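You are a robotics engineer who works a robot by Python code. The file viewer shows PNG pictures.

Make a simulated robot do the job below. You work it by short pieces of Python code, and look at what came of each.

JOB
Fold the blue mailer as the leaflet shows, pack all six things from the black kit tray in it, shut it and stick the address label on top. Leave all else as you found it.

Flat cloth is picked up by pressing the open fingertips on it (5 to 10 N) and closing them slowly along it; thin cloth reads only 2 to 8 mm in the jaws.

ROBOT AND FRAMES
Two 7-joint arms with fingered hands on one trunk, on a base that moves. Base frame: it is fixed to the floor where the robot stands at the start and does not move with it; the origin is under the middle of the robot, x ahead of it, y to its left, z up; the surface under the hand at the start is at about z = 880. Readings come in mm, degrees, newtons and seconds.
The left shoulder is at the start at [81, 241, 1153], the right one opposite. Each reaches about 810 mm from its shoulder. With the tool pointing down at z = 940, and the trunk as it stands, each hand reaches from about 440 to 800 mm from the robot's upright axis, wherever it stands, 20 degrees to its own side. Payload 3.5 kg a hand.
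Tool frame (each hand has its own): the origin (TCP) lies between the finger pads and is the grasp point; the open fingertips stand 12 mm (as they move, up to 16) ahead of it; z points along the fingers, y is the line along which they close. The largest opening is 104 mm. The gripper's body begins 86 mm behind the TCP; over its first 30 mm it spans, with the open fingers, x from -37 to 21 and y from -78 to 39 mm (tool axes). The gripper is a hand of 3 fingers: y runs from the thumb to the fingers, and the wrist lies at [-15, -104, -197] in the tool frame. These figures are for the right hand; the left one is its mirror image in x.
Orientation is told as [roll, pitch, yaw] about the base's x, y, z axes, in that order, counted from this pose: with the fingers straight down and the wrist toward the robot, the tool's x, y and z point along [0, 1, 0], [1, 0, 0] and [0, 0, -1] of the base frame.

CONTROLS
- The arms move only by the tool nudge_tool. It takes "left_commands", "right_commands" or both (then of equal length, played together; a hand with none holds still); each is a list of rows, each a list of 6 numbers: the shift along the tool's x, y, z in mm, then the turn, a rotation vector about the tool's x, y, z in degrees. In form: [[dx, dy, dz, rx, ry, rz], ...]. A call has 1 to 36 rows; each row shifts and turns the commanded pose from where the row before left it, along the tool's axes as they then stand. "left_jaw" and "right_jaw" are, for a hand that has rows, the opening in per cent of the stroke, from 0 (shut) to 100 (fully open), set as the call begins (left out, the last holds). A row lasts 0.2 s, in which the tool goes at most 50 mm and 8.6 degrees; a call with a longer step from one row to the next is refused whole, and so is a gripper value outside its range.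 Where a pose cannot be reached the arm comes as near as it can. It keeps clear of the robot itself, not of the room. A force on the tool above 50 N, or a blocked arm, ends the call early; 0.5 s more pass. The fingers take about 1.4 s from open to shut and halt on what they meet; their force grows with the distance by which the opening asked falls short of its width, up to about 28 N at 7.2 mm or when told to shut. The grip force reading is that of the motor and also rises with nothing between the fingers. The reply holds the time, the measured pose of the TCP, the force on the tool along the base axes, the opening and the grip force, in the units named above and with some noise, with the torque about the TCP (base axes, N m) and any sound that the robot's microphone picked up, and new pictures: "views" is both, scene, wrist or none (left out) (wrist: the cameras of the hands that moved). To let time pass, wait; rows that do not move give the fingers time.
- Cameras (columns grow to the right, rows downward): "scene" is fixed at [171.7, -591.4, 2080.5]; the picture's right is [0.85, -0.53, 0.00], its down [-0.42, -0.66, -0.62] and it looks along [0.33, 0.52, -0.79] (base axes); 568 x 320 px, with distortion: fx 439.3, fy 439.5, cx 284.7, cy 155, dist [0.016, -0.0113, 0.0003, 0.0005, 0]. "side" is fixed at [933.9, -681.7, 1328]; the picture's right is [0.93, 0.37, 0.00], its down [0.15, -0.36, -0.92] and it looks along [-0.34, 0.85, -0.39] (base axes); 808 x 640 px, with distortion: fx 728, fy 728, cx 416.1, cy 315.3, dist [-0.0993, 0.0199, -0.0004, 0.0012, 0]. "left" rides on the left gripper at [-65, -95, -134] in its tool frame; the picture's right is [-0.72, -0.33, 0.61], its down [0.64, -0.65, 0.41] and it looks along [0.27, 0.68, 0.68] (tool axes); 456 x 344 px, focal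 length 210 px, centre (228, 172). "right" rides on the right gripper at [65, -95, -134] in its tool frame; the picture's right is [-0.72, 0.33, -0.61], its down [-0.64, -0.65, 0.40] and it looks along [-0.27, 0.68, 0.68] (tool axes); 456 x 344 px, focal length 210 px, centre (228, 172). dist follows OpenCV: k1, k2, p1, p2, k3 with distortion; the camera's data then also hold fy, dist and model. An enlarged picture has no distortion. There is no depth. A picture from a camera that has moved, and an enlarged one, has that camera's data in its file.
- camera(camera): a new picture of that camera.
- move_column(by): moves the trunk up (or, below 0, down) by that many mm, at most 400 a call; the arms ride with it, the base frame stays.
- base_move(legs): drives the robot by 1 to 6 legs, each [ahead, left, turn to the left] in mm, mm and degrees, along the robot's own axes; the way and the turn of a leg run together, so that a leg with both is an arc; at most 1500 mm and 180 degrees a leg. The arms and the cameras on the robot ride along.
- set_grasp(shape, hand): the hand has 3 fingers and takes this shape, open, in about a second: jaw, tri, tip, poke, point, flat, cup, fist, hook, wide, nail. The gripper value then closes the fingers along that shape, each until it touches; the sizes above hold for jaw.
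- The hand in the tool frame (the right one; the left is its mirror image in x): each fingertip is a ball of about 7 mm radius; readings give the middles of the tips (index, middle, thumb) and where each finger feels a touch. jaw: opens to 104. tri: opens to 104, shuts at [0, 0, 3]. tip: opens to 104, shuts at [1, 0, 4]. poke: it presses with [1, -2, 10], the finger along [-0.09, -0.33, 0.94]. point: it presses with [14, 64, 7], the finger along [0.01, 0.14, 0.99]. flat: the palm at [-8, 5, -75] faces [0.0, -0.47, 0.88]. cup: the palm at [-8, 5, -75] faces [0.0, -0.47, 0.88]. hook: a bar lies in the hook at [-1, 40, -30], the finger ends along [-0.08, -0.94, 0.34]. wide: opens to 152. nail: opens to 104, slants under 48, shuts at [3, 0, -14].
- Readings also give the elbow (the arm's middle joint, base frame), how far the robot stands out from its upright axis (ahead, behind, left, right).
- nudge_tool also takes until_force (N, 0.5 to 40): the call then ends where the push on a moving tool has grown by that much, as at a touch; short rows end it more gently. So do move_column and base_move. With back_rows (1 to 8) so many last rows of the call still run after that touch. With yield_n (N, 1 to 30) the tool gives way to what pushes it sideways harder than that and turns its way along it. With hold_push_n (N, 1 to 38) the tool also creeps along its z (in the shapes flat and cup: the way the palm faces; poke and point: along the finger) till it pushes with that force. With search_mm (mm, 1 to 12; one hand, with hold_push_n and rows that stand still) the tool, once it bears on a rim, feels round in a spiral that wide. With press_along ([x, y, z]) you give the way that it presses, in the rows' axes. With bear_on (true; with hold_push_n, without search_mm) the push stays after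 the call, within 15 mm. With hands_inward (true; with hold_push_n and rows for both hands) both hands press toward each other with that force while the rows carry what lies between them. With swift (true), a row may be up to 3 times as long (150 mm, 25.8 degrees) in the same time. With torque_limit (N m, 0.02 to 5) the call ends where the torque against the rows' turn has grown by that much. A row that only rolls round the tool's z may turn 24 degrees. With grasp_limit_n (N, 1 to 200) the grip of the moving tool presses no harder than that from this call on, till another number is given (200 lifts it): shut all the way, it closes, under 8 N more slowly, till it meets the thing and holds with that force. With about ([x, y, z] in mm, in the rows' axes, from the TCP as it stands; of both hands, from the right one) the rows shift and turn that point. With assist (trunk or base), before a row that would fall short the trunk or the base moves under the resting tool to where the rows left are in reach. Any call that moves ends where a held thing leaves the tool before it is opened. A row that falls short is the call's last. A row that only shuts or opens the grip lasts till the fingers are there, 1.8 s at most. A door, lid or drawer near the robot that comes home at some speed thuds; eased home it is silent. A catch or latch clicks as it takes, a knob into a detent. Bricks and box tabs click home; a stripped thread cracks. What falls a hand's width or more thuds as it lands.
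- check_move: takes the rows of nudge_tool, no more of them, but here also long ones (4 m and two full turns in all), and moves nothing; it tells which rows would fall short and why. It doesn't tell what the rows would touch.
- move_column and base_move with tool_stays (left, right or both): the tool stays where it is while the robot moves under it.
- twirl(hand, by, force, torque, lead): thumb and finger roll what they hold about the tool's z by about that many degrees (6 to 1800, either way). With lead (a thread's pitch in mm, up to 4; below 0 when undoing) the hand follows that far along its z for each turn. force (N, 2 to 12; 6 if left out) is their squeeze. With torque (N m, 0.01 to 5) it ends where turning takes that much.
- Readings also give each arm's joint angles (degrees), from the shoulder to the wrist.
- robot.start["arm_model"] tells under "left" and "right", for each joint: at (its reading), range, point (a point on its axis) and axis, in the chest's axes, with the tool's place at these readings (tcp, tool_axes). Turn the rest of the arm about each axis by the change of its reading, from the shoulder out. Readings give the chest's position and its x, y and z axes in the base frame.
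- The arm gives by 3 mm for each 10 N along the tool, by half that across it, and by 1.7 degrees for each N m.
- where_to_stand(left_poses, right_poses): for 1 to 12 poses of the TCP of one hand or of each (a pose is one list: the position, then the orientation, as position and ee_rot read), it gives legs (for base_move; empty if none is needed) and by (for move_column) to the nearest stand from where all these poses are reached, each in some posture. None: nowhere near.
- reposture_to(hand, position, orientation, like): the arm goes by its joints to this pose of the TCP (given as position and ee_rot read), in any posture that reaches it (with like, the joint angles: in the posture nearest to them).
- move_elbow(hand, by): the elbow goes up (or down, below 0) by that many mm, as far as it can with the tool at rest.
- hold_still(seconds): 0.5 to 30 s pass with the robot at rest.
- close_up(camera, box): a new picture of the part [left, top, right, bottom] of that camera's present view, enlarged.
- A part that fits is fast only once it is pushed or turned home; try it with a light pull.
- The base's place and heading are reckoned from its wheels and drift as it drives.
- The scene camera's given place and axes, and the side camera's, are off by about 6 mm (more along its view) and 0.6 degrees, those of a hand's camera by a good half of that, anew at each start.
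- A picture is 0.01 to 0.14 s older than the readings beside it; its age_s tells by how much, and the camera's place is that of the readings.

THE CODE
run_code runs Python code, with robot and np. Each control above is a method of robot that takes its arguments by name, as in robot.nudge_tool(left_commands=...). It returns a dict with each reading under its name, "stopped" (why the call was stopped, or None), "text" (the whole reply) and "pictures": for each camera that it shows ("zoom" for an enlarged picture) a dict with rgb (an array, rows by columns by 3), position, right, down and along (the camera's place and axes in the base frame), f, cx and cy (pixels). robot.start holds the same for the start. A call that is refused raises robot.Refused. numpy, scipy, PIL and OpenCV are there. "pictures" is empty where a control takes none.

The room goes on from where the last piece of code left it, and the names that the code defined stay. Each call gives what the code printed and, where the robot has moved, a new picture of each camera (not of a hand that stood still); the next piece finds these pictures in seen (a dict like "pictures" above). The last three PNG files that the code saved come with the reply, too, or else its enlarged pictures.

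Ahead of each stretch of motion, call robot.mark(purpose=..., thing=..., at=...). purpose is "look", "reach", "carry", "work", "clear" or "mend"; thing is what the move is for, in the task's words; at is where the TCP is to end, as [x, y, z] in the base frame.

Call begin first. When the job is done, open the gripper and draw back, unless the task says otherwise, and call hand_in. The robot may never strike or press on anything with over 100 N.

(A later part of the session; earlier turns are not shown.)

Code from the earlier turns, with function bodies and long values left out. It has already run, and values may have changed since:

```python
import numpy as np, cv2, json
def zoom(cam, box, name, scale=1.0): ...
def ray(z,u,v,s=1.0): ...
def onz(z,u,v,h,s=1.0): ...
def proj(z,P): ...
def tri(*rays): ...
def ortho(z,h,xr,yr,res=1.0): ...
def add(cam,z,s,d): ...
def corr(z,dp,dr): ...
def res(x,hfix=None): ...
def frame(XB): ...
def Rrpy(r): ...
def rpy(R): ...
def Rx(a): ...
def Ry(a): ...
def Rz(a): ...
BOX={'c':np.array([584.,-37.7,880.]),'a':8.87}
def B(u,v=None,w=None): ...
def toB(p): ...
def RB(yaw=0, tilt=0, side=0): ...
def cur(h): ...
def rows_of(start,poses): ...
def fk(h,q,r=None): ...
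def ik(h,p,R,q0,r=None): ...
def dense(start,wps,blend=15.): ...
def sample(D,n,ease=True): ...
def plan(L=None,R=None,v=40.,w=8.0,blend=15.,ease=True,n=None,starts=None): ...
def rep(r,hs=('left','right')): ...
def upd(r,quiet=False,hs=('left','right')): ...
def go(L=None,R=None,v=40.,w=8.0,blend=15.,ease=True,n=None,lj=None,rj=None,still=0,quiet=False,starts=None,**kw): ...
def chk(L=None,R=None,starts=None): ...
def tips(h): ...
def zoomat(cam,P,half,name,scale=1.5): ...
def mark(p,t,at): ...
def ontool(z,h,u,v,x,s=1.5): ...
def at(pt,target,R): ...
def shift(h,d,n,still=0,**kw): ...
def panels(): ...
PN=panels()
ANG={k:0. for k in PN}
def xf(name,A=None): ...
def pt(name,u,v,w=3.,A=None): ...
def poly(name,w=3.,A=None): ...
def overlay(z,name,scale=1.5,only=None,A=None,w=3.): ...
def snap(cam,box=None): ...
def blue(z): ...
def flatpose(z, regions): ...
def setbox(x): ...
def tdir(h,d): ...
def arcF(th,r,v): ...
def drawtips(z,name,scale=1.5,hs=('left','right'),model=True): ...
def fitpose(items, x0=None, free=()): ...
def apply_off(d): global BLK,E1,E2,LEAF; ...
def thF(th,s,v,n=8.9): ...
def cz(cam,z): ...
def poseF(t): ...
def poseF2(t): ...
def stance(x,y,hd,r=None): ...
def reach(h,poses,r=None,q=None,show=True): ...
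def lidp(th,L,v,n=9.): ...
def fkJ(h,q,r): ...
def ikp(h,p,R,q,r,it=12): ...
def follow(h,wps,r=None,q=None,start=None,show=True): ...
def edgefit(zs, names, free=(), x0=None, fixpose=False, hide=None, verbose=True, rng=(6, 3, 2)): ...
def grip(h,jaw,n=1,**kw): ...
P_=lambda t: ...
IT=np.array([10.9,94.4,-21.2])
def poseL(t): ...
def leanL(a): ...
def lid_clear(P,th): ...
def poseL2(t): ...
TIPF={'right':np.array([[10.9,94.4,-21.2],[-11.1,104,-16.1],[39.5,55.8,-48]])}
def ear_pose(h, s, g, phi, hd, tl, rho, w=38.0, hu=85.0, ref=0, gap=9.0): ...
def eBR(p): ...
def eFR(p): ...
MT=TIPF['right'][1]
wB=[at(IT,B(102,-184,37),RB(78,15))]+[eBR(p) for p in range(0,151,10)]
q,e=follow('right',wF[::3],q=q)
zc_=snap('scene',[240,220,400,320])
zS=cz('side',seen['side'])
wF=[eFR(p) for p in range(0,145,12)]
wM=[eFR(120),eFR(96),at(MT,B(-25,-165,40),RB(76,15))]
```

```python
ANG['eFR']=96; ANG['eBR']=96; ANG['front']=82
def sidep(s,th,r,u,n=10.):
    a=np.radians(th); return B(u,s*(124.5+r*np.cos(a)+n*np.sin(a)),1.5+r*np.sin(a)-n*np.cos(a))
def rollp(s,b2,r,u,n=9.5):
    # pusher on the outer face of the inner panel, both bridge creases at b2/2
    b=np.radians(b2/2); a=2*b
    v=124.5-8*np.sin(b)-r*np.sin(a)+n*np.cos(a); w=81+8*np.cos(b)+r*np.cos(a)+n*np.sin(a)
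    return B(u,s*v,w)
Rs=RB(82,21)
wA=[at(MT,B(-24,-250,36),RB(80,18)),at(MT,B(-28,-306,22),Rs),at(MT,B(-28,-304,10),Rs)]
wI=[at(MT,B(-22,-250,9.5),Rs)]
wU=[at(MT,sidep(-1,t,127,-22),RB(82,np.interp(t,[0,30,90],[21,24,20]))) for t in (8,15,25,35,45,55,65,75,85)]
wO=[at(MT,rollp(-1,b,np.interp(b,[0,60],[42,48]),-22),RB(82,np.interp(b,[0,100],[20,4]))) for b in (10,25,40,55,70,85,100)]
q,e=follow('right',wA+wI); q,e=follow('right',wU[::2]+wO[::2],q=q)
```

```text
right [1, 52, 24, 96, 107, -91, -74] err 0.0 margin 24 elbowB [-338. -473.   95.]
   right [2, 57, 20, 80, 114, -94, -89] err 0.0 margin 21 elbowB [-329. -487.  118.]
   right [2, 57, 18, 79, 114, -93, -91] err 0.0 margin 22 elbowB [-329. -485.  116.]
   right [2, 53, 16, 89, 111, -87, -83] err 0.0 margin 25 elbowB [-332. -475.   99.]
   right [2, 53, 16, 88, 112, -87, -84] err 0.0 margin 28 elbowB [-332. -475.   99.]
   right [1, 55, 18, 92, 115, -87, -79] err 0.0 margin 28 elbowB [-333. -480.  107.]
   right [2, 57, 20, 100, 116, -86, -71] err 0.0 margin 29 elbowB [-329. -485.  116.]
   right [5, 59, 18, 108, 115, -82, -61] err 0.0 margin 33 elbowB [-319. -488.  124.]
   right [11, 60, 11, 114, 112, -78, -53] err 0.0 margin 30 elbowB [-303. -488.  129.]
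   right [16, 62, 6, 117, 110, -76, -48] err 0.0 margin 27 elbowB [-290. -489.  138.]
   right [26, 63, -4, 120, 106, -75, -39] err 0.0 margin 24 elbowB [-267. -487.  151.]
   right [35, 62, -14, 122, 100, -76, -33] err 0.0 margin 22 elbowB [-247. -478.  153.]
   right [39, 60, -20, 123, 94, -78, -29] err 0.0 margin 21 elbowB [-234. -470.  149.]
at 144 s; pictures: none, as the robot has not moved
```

```python
mark('reach','blue mailer, right side wall',wI[-1][0])
go(R=wA[:2],v=35,blend=6,quiet=True)
pL0,RL0=cur('left'); Rb=Rz(BOX['a'])
go(L=[(pL0+Rb@np.array([14,0,43]),Rb@Ry(6)@Rb.T@RL0)],R=wA[2:],v=14)
zs_=snap('side',[0,330,400,640]); drawtips(zs_,'a.png')
zc_=snap('scene',[240,220,400,320]); drawtips(zc_,'b.png',2)
```

```text
t 147.1 stopped: None
  left B [-72.7   2.3  86.4] rpyB [ 1.5  5.1 -2.5] F_B [-0.7  0.7  0.3] w 0.1 g 27.5 q [101, 7, -88, 114, 60, -96, 94]
  right B [ -52.6 -392.1  -42.7] rpyB [  0.4 -20.5  82.1] F_B [ 1.   0.5 -0.3] w 0.0 g 0.1 q [5, 52, 22, 79, 107, -99, -88]
   | left_touch: [[-6.2, 1.1, 3.4], [10.4, 1.5, 3.7], [-0.2, -2.1, 1.1]]
   | left joints allow a turn about the tool's z of: [200.0, -100.0]
   | right joints allow a turn about the tool's z of: [230.0, -100.0]
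   | stops so far: 1, the hardest at 52 N
at 147 s; pictures: scene, right, left, side, a.png, b.png
```

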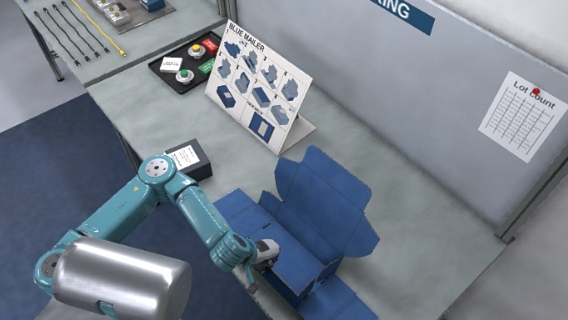

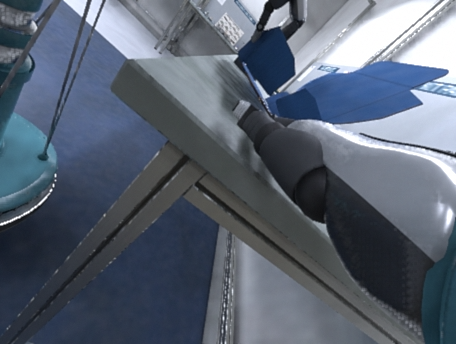

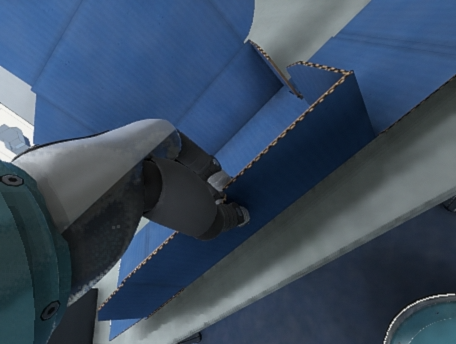

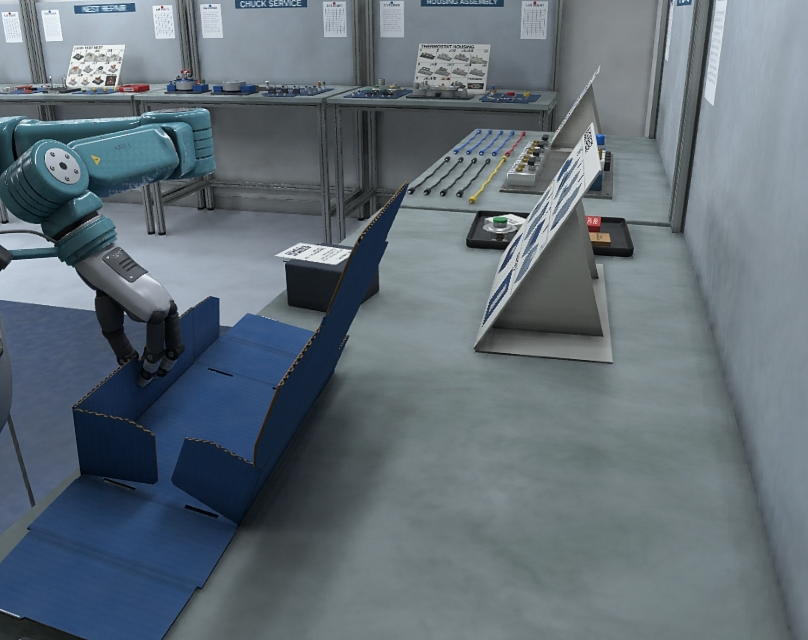

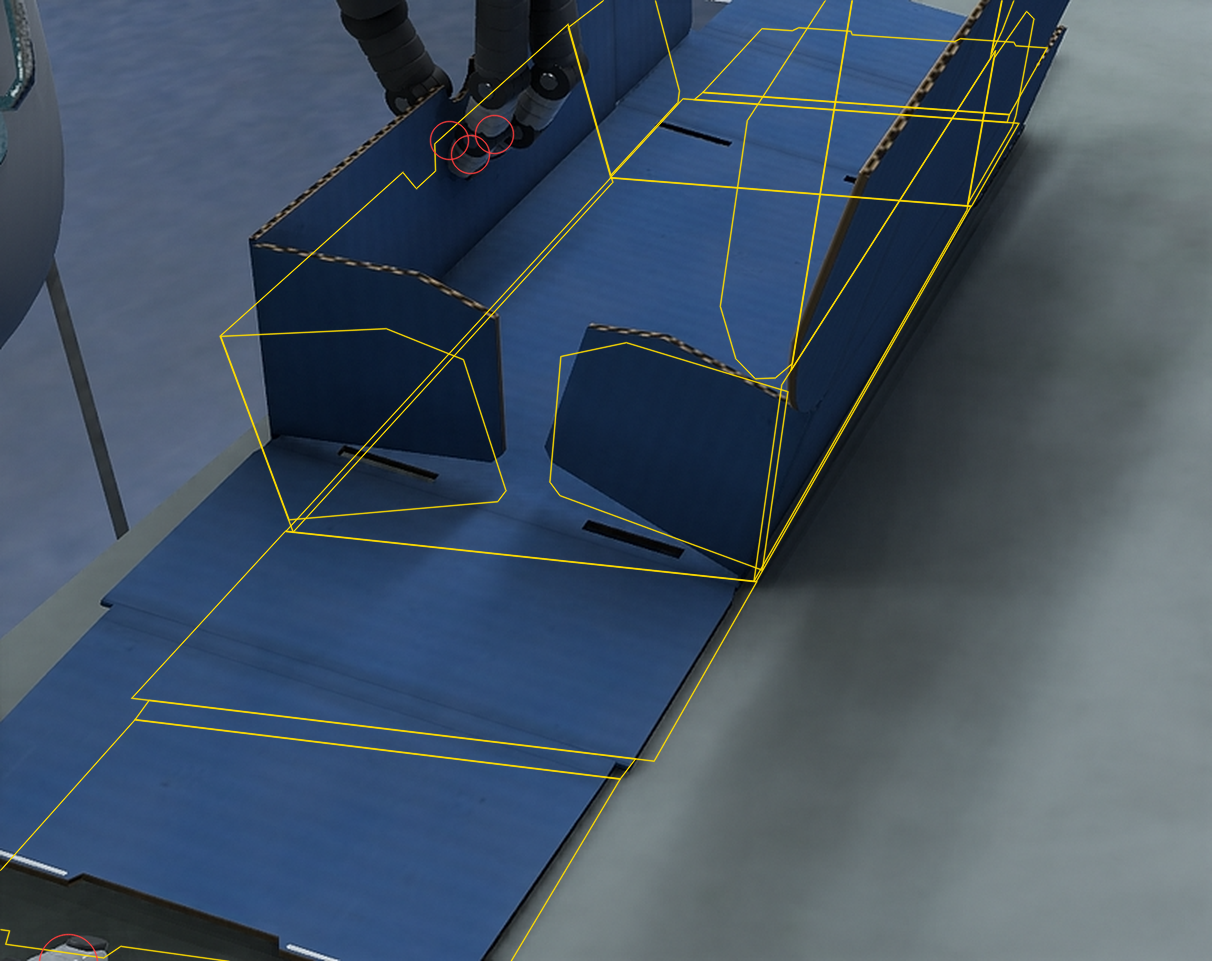

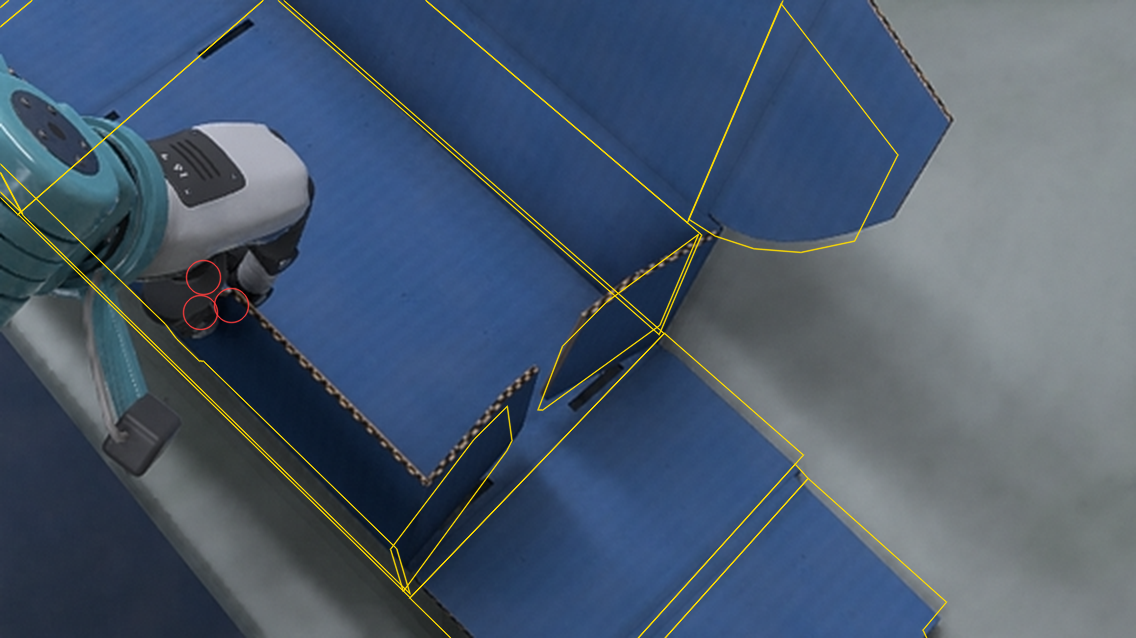

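```python
go(R=[at(MT,B(-24,-252,10.5),Rs)],v=22,quiet=True)
mark('carry','blue mailer',B(-85,1,53))
go(L=[(B(-86,1,54),RL0)],v=14,quiet=True)
r=upd(robot.nudge_tool(left_commands=[[0.]*6]*3,hold_push_n=10),hs=['left'])
r=shift('left',[7,0,0],2,still=2,hold_push_n=14,bear_on=True)
ANG['oR']=8
zs_=snap('side',[0,330,400,640]); drawtips(zs_,'a.png')
zc_=snap('scene',[240,220,400,320]); drawtips(zc_,'b.png',2)
```

```text
t 150.5 stopped: None
  left B [-85.    1.3  49.4] rpyB [ 1.1 -1.4 -2.9] F_B [-1.9  0.5 10.5] w 0.1 g 27.6 q [99, 6, -95, 121, 49, -96, 102]
   | left_mean force: [-0.28, -0.2, 5.65]
   | left_touch: [[-5.7, 1.1, 3.3], [11.2, 0.8, 3.1], [0.4, -2.3, 1.8]]
   | right_mean force: [0.15, -0.41, -0.48]
   | right_touch: [-, [-9.9, 84.8, -52.2], -]
   | left joints allow a turn about the tool's z of: [250.0, -80.0]
   | stops so far: 1, the hardest at 52 N
t 151.8 stopped: None
  left B [-80.7   0.4  49.9] rpyB [ 1.1 -1.3 -2.9] F_B [-5.8  2.8 13.6] w 0.1 g 27.9 q [98, 6, -95, 120, 49, -96, 102]
  right B [ -48.4 -342.9  -41.9] rpyB [ -0.3 -21.   81.9] F_B [ 0.6  0.7 -0.6] w 95.7 g 0.2 q [4, 48, 21, 90, 105, -94, -81]
   | left_mean force: [-5.14, -0.45, 13.68]
   | left_still pressing with: 14
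   | left_touch: [[-5.7, 0.6, 2.7], [10.7, -0.4, 2.3], [0.4, -3.4, 3.4]]
   | right_mean force: [0.17, -0.41, -0.62]
   | right_touch: [-, [-10.1, 85.2, -51.1], -]
   | left joints allow a turn about the tool's z of: [240.0, -90.0]
   | stops so far: 1, the hardest at 52 N
at 152 s; pictures: scene, right, left, side, a.png, b.png
```

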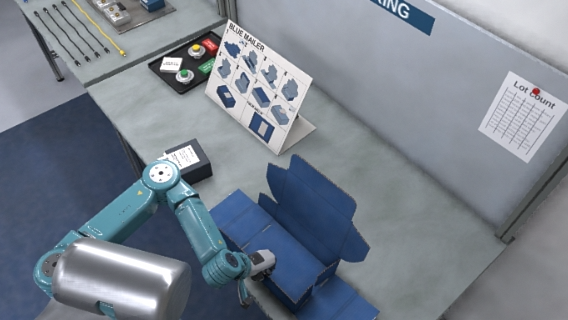

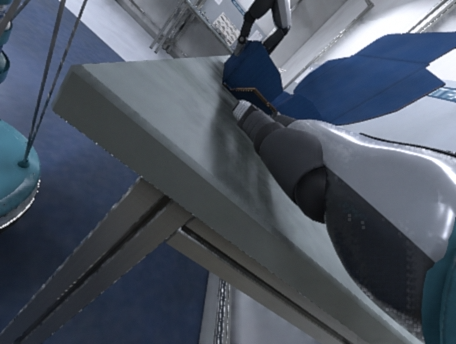

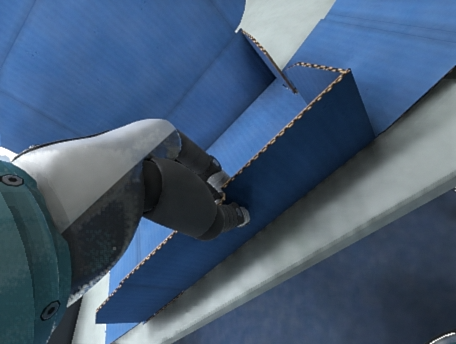

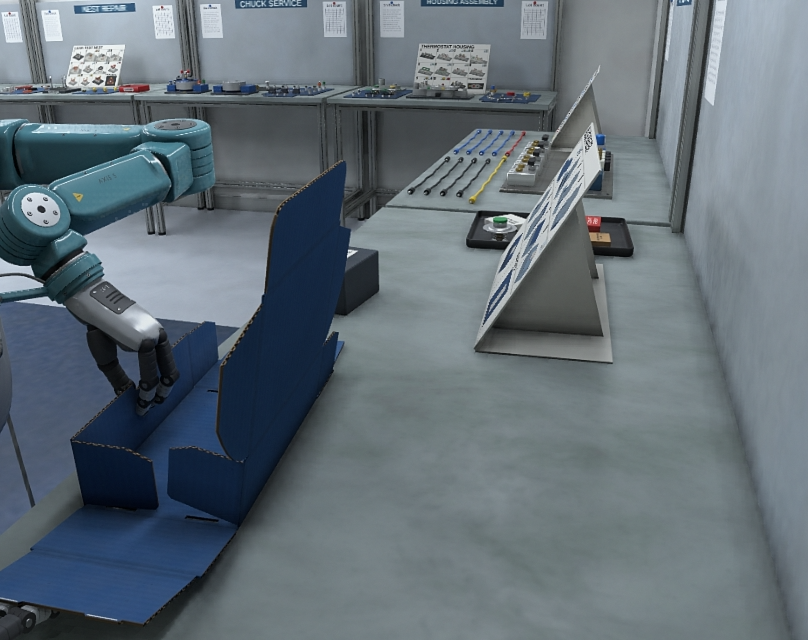

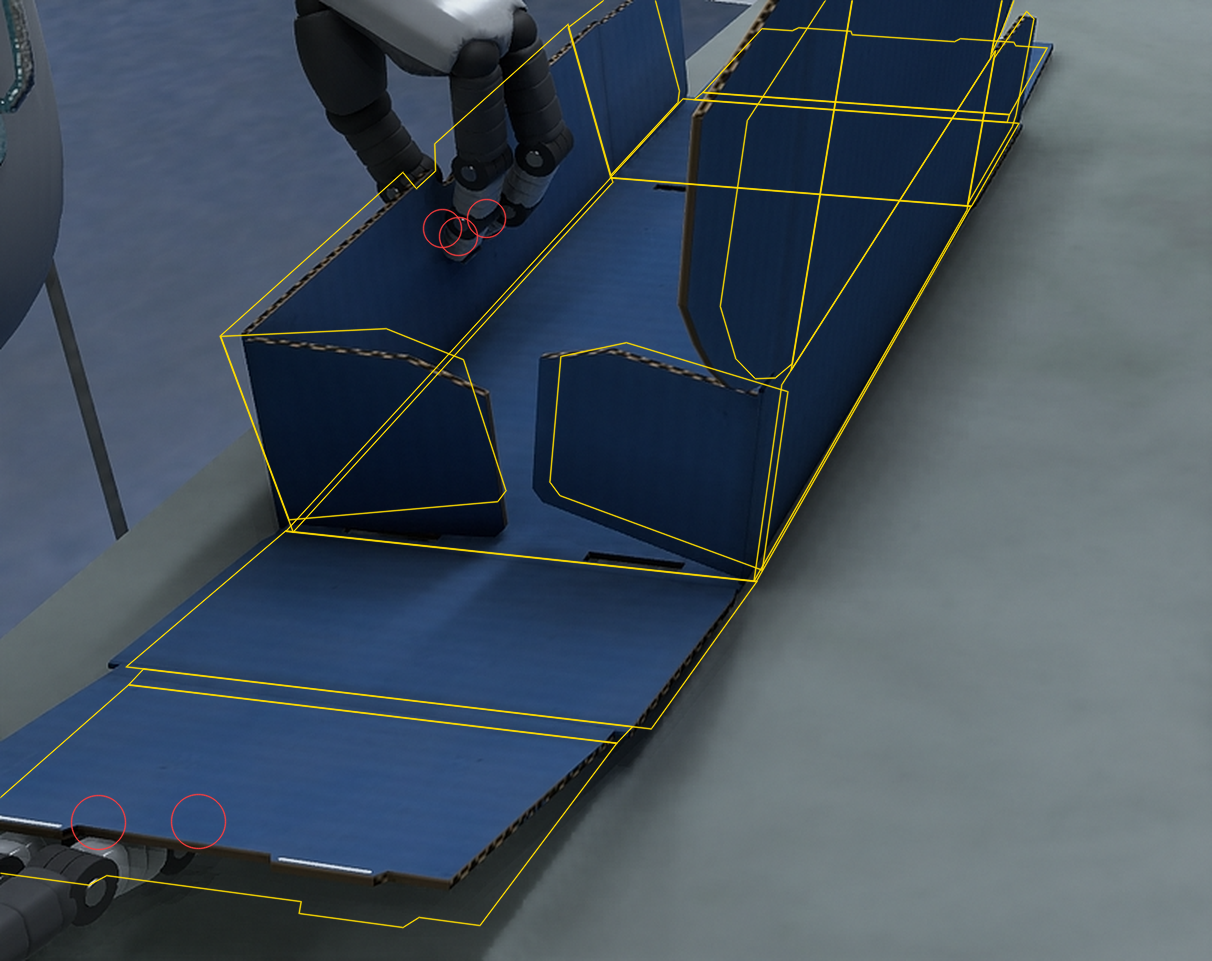

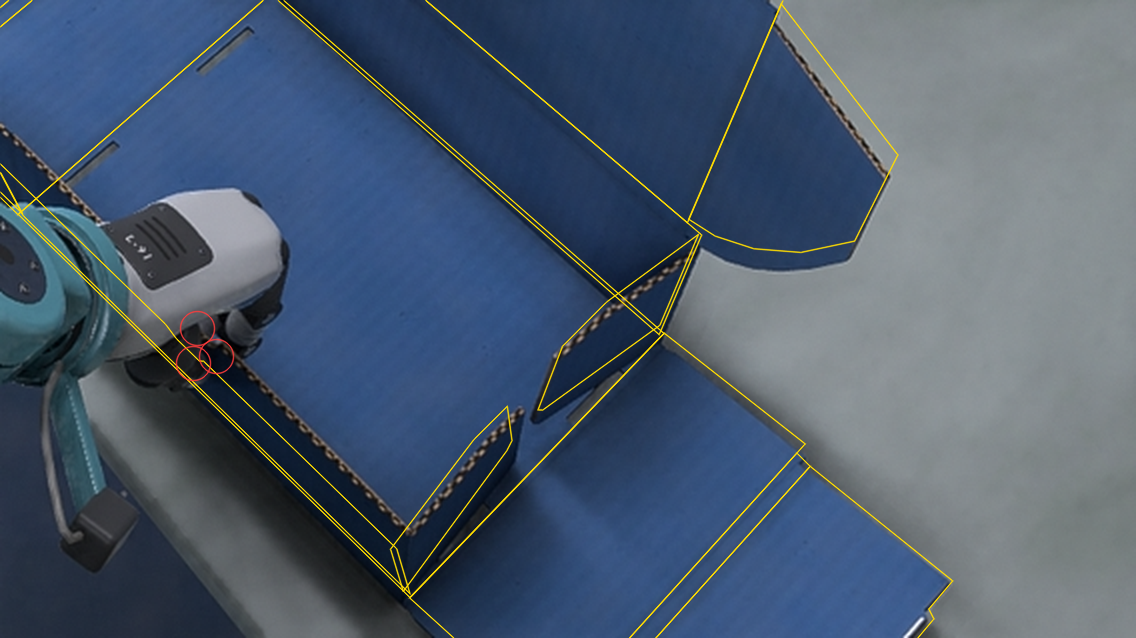

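```python
fitpose([(zc_,2,'base',(-60,119.7),(64,193)),(zc_,2,'base',(-26.5,119.7),(117,146)),(zc_,2,'base',(26.5,119.7),(199,73)),(zc_,2,'base',(60,119.7),(252,31)),(zs_,1.5,'base',(26.5,-119.7),(587,559)),(zs_,1.5,'base',(60,-119.7),(683,568)),(zc_,2,'wR',(288,-184),(890,176))],free=['back'])
ANG['front']=90
r=shift('left',[-2.5,0,0],1,still=1,hold_push_n=14,bear_on=True)
wU=[at(MT,sidep(-1,t,127,-22),RB(82,np.interp(t,[0,30,90],[21,24,20]))) for t in (10,17,25,35,45,55,65,75,85,90)]
mark('work','blue mailer, right side wall',wU[-1][0])
r=go(R=wU,v=24,blend=3,still=2)
ANG['oR']=84
zs_=snap('side',[0,280,400,640]); drawtips(zs_,'a.png')
zc_=snap('scene',[240,220,400,320]); drawtips(zc_,'b.png',2)
```

```text
box [471.33, -147.87, 12.56]
back 79.7
res mm [-0.3 -0.5  0.1 -0.2  0.5  0.7 -0.6 -0.1 -0.  -0.   0.1  0.6 -0.  -0. ]
t 152.8 stopped: None
  left B [-79.6   2.2  50. ] rpyB [ 1.2 -1.5 -2.4] F_B [-1.1 -0.3 13.4] w 0.1 g 28.3 q [98, 6, -95, 120, 49, -96, 102]
  right B [ -42.8 -340.7  -42.1] rpyB [ -0.2 -21.   82.4] F_B [ 0.8 -0.4 -0.7] w 0.0 g 0.1 q [4, 48, 21, 90, 105, -93, -81]
   | left_still pressing with: 14
   | left_touch: [[-5.2, 1.2, 2.7], [11.1, 0.4, 3.2], [0.7, -1.8, 2.9]]
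   | right_touch: [-, [-9.8, 84.4, -49.2], -]
   | left joints allow a turn about the tool's z of: [240.0, -90.0]
   | stops so far: 1, the hardest at 52 N
t 156.5 stopped: None
  right B [ -45.4 -222.4   78.5] rpyB [  0.3 -20.4  81.8] F_B [ 0.9 -0.5 -1. ] w 0.0 g 0.0 q [14, 53, 14, 116, 106, -83, -47]
   | left_mean force: [-0.88, 1.25, 13.1]
   | left_still pressing with: 14
   | left_touch: [[-6.2, 1.3, 2.6], [9.7, -0.4, 2.7], [-0.5, -1.6, 3.2]]
   | right_mean force: [0.24, -0.51, 0.07]
   | right_touch: [-, [-6.2, 112.8, -16.9], -]
   | right joints allow a turn about the tool's z of: [70.0, -150.0]
   | stops so far: 1, the hardest at 52 N
at 157 s; pictures: scene, right, side, a.png, b.png
```

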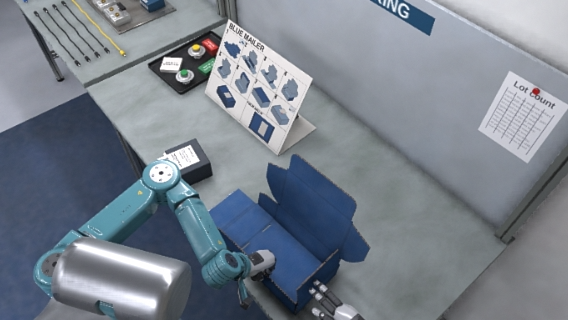

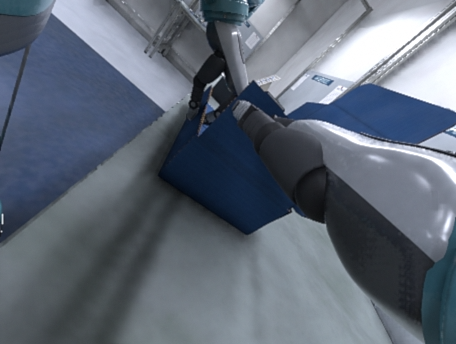

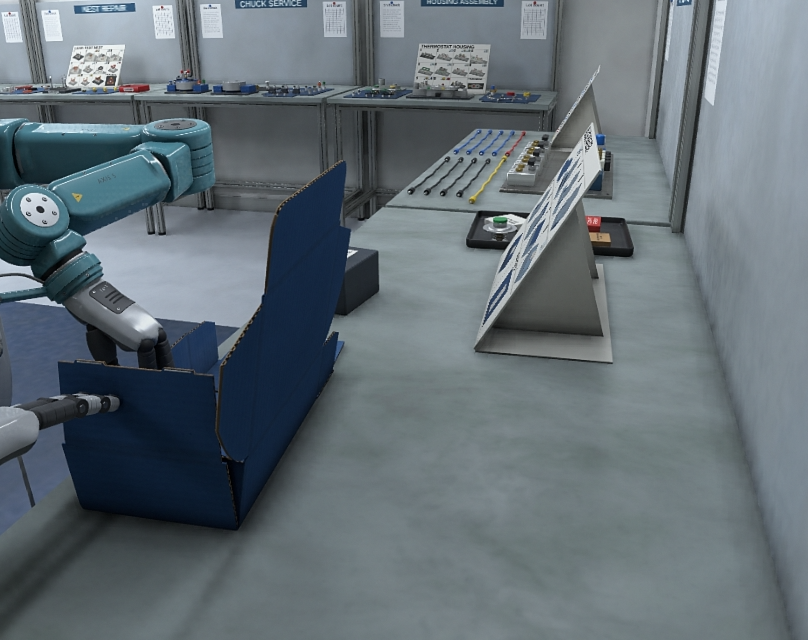

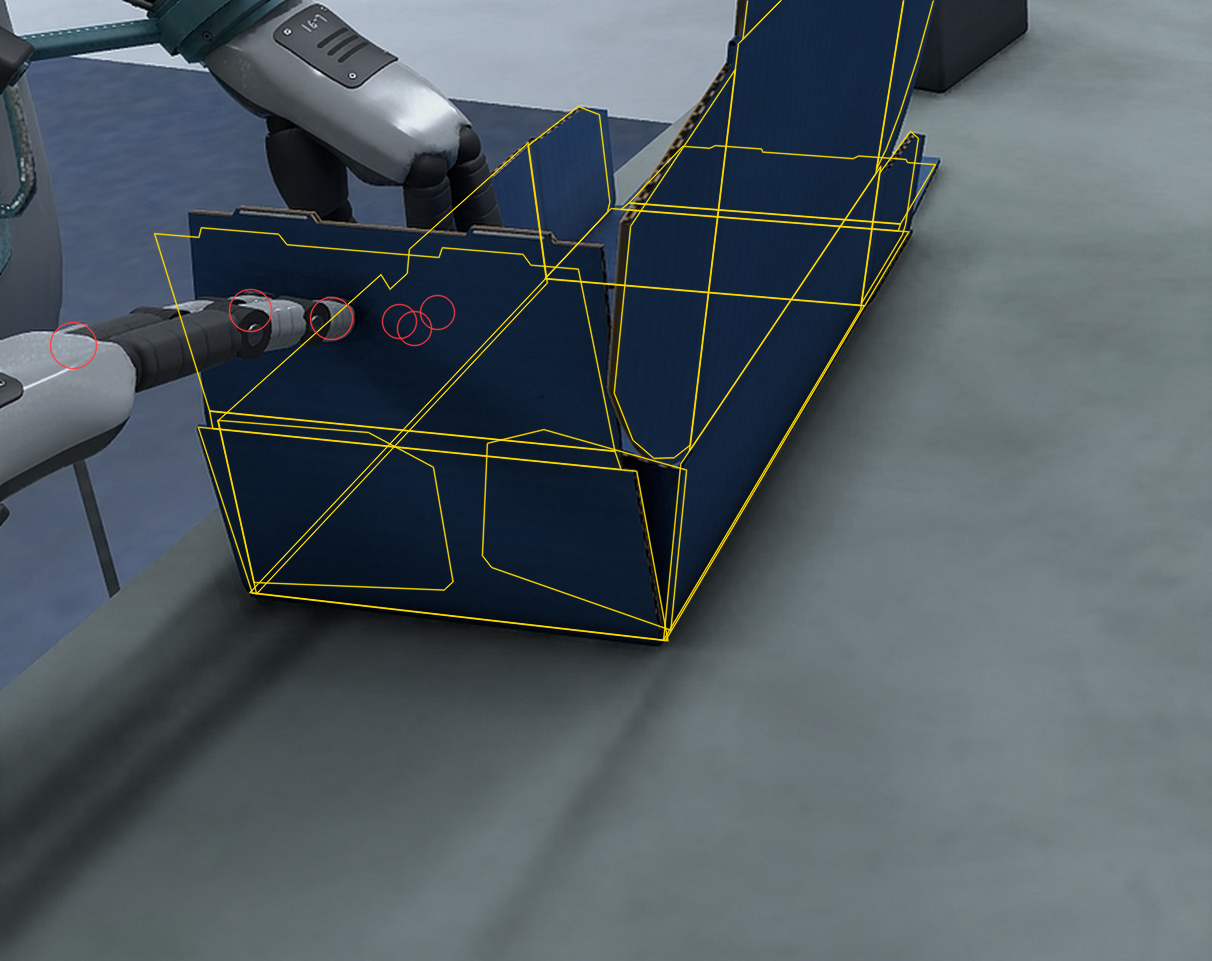

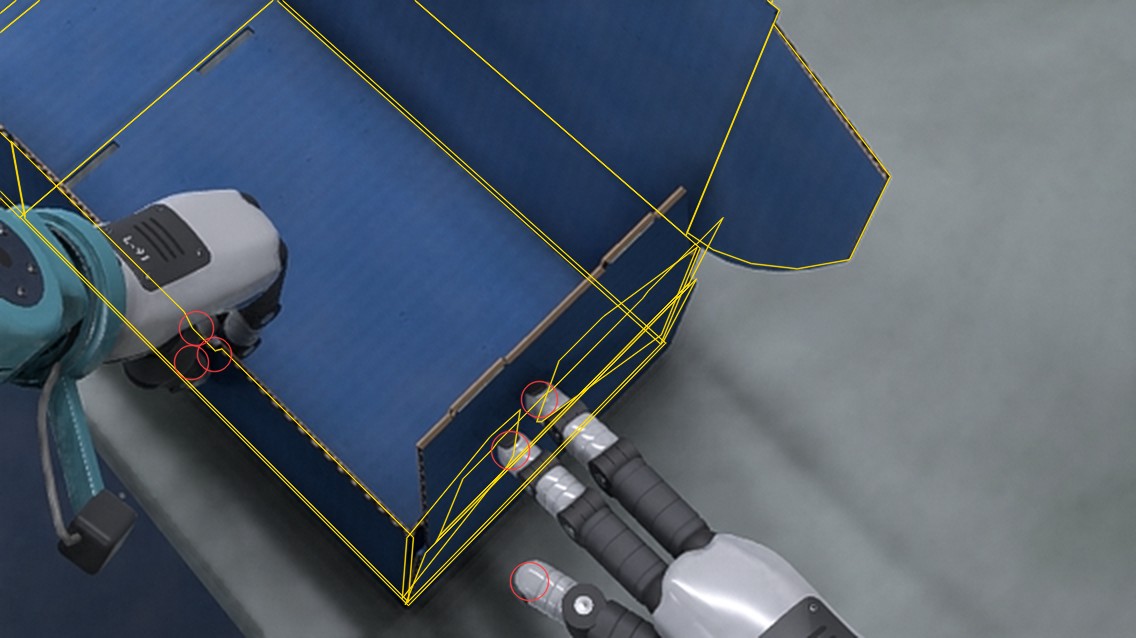

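```python
import inspect
from PIL import Image
z1=snap('side'); z2=snap('scene')
Image.fromarray(z1['rgb']).resize((1212,960),Image.LANCZOS).save('a.png')
Image.fromarray(z2['rgb']).resize((1136,640),Image.LANCZOS).save('b.png')
z3=snap('left');z4=snap('right')
Image.fromarray(np.hstack([z3['rgb'],z4['rgb']])).resize((1824,688),Image.LANCZOS).save('c.png')
```

```text
at 157 s; pictures: a.png, b.png, c.png
```

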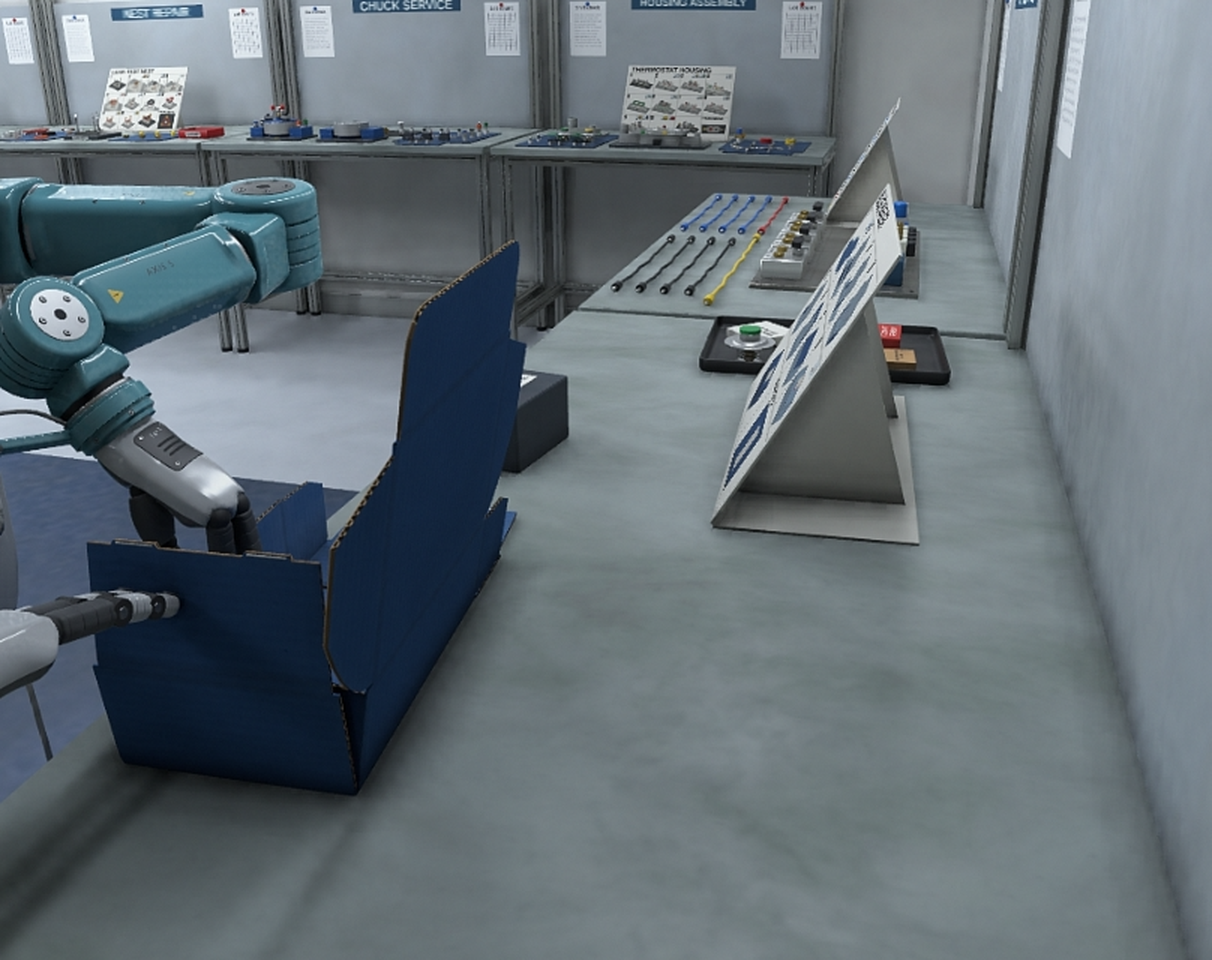

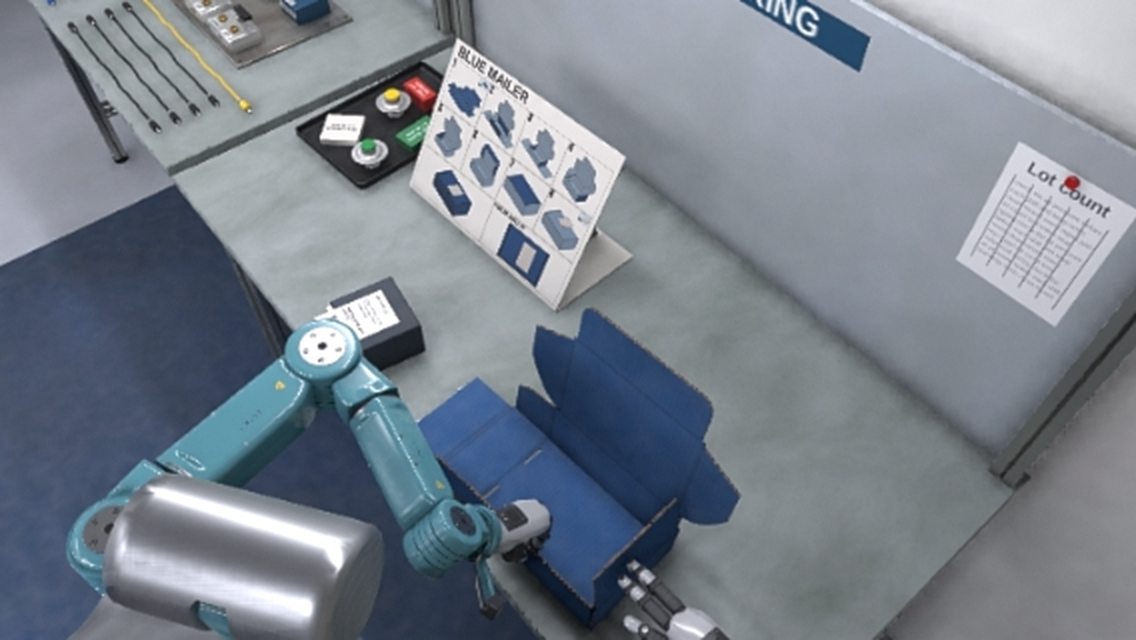

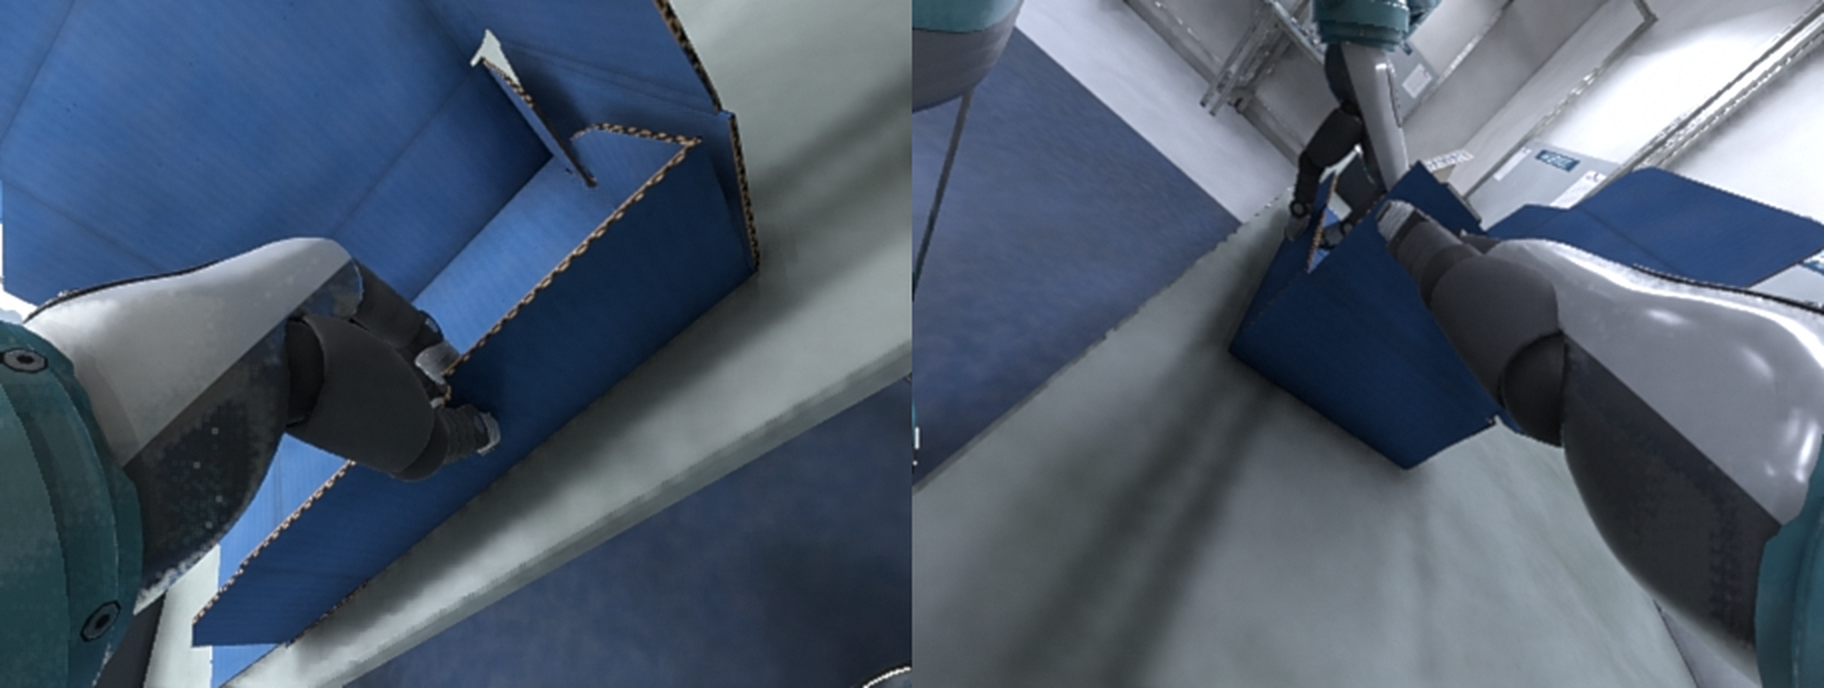

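```python
print(PN)
for k in ['eBR','eFR','oR','bR','iR']: print(k,np.round(poly(k,3.)))
z=zoomat('side',B(0,-124,80),130,'a.png'); drawtips(z,'a.png',1.5)
z2=zoomat('scene',B(0,-80,60),70,'b.png',2); drawtips(z2,'b.png',2)
z3=snap('left'); drawtips(z3,'c.png',2.5)
```

```text
{'base': (None, None, None, [(-82.5, -124.5), (82.5, -124.5), (82.5, 124.5), (-82.5, 124.5)]), 'front': ('base', (-82.5, 0), (0, 1, 0), [(-82.5, -123), (-159.3, -123), (-159.3, -11.5), (-150, -7), (-150, 7), (-159.3, 11.5), (-159.3, 123), (-82.5, 123)]), 'back': ('base', (82.5, 0), (0, -1, 0), [(82.5, -123), (161.5, -123), (161.5, 123), (82.5, 123)]), 'lid': ('back', (161.5, 0), (0, -1, 0), [(161.5, -115), (320, -115), (320, 115), (161.5, 115)]), 'tuck': ('lid', (320, 0), (0, -1, 0), [(320, -111), (372, -111), (385, -105), (390, -92), (390, 92), (385, 105), (372, 111), (320, 111)]), 'eFL': ('front', (0, 122.5), (1, 0, 0), [(-86, 122.5), (-86, 196), (-90, 200), (-141, 200), (-155, 178), (-158, 122.5)]), 'eBL': ('back', (0, 122.5), (1, 0, 0), [(86, 122.5), (86, 196), (90, 200), (141, 200), (155, 178), (158, 122.5)]), 'wL': ('lid', (0, 115), (1, 0, 0), [(164, 115), (168, 129), (180, 147), (200, 166), (229.5, 184), (288, 184), (311, 115)]), 'oL': ('base', (0, 124.5), (1, 0, 0), [(-82.7, 124.5), (-82.7, 204), (82.7, 204), (82.7, 124.5)]), 'bL': ('oL', (0, 204), (1, 0, 0), [(-77, 204), (-76, 212), (76, 212), (77, 204)]), 'iL': ('bL', (0, 212), (1, 0, 0), [(-76, 212), (-75.3, 287), (-59, 287), (-57, 291), (-29, 291), (-27, 287), (27, 287), (29, 291), (57, 291), (59, 287), (75.3, 287), (76, 212)]), 'eFR': ('front', (0, -122.5), (-1, 0, 0), [(-86, -122.5), (-86, -196), (-90, -200), (-141, -200), (-155, -178), (-158, -122.5)]), 'eBR': ('back', (0, -122.5), (-1, 0, 0), [(86, -122.5), (86, -196), (90, -200),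 (141, -200), (155, -178), (158, -122.5)]), 'wR': ('lid', (0, -115), (-1, 0, 0), [(164, -115), (168, -129), (180, -147), (200, -166), (229.5, -184), (288, -184), (311, -115)]), 'oR': ('base', (0, -124.5), (-1, 0, 0), [(-82.7, -124.5), (-82.7, -204), (82.7, -204), (82.7, -124.5)]), 'bR': ('oR', (0, -204), (-1, 0, 0), [(-77, -204), (-76, -212), (76, -212), (77, -204)]), 'iR': ('bR', (0, -212), (-1, 0, 0), [(-76, -212), (-75.3, -287), (-59, -287), (-57, -291), (-29, -291), (-27, -287), (27, -287), (29, -291), (57, -291), (59, -287), (75.3, -287), (76, -212)])}
eBR [[  83. -121.    5.]
 [  11. -113.   18.]
 [   8. -113.   23.]
 [  17. -113.   73.]
 [  41. -115.   83.]
 [  96. -121.   76.]]
eFR [[ -83. -121.    5.]
 [ -10. -113.    5.]
 [  -6. -113.    9.]
 [  -6. -113.   60.]
 [ -27. -115.   74.]
 [ -83. -121.   77.]]
oR [[ -83. -123.    2.]
 [ -83. -131.   81.]
 [  83. -131.   81.]
 [  83. -123.    2.]]
bR [[ -77. -131.   81.]
 [ -76. -132.   89.]
 [  76. -132.   89.]
 [  77. -131.   81.]]
iR [[ -76. -132.   89.]
 [ -75. -140.  163.]
 [ -59. -140.  163.]
 [ -57. -140.  167.]
 [ -29. -140.  167.]
 [ -27. -140.  163.]
 [  27. -140.  163.]
 [  29. -140.  167.]
 [  57. -140.  167.]
 [  59. -140.  163.]
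 [  75. -140.  163.]
 [  76. -132.   89.]]
at 157 s; pictures: a.png, b.png, c.png
```

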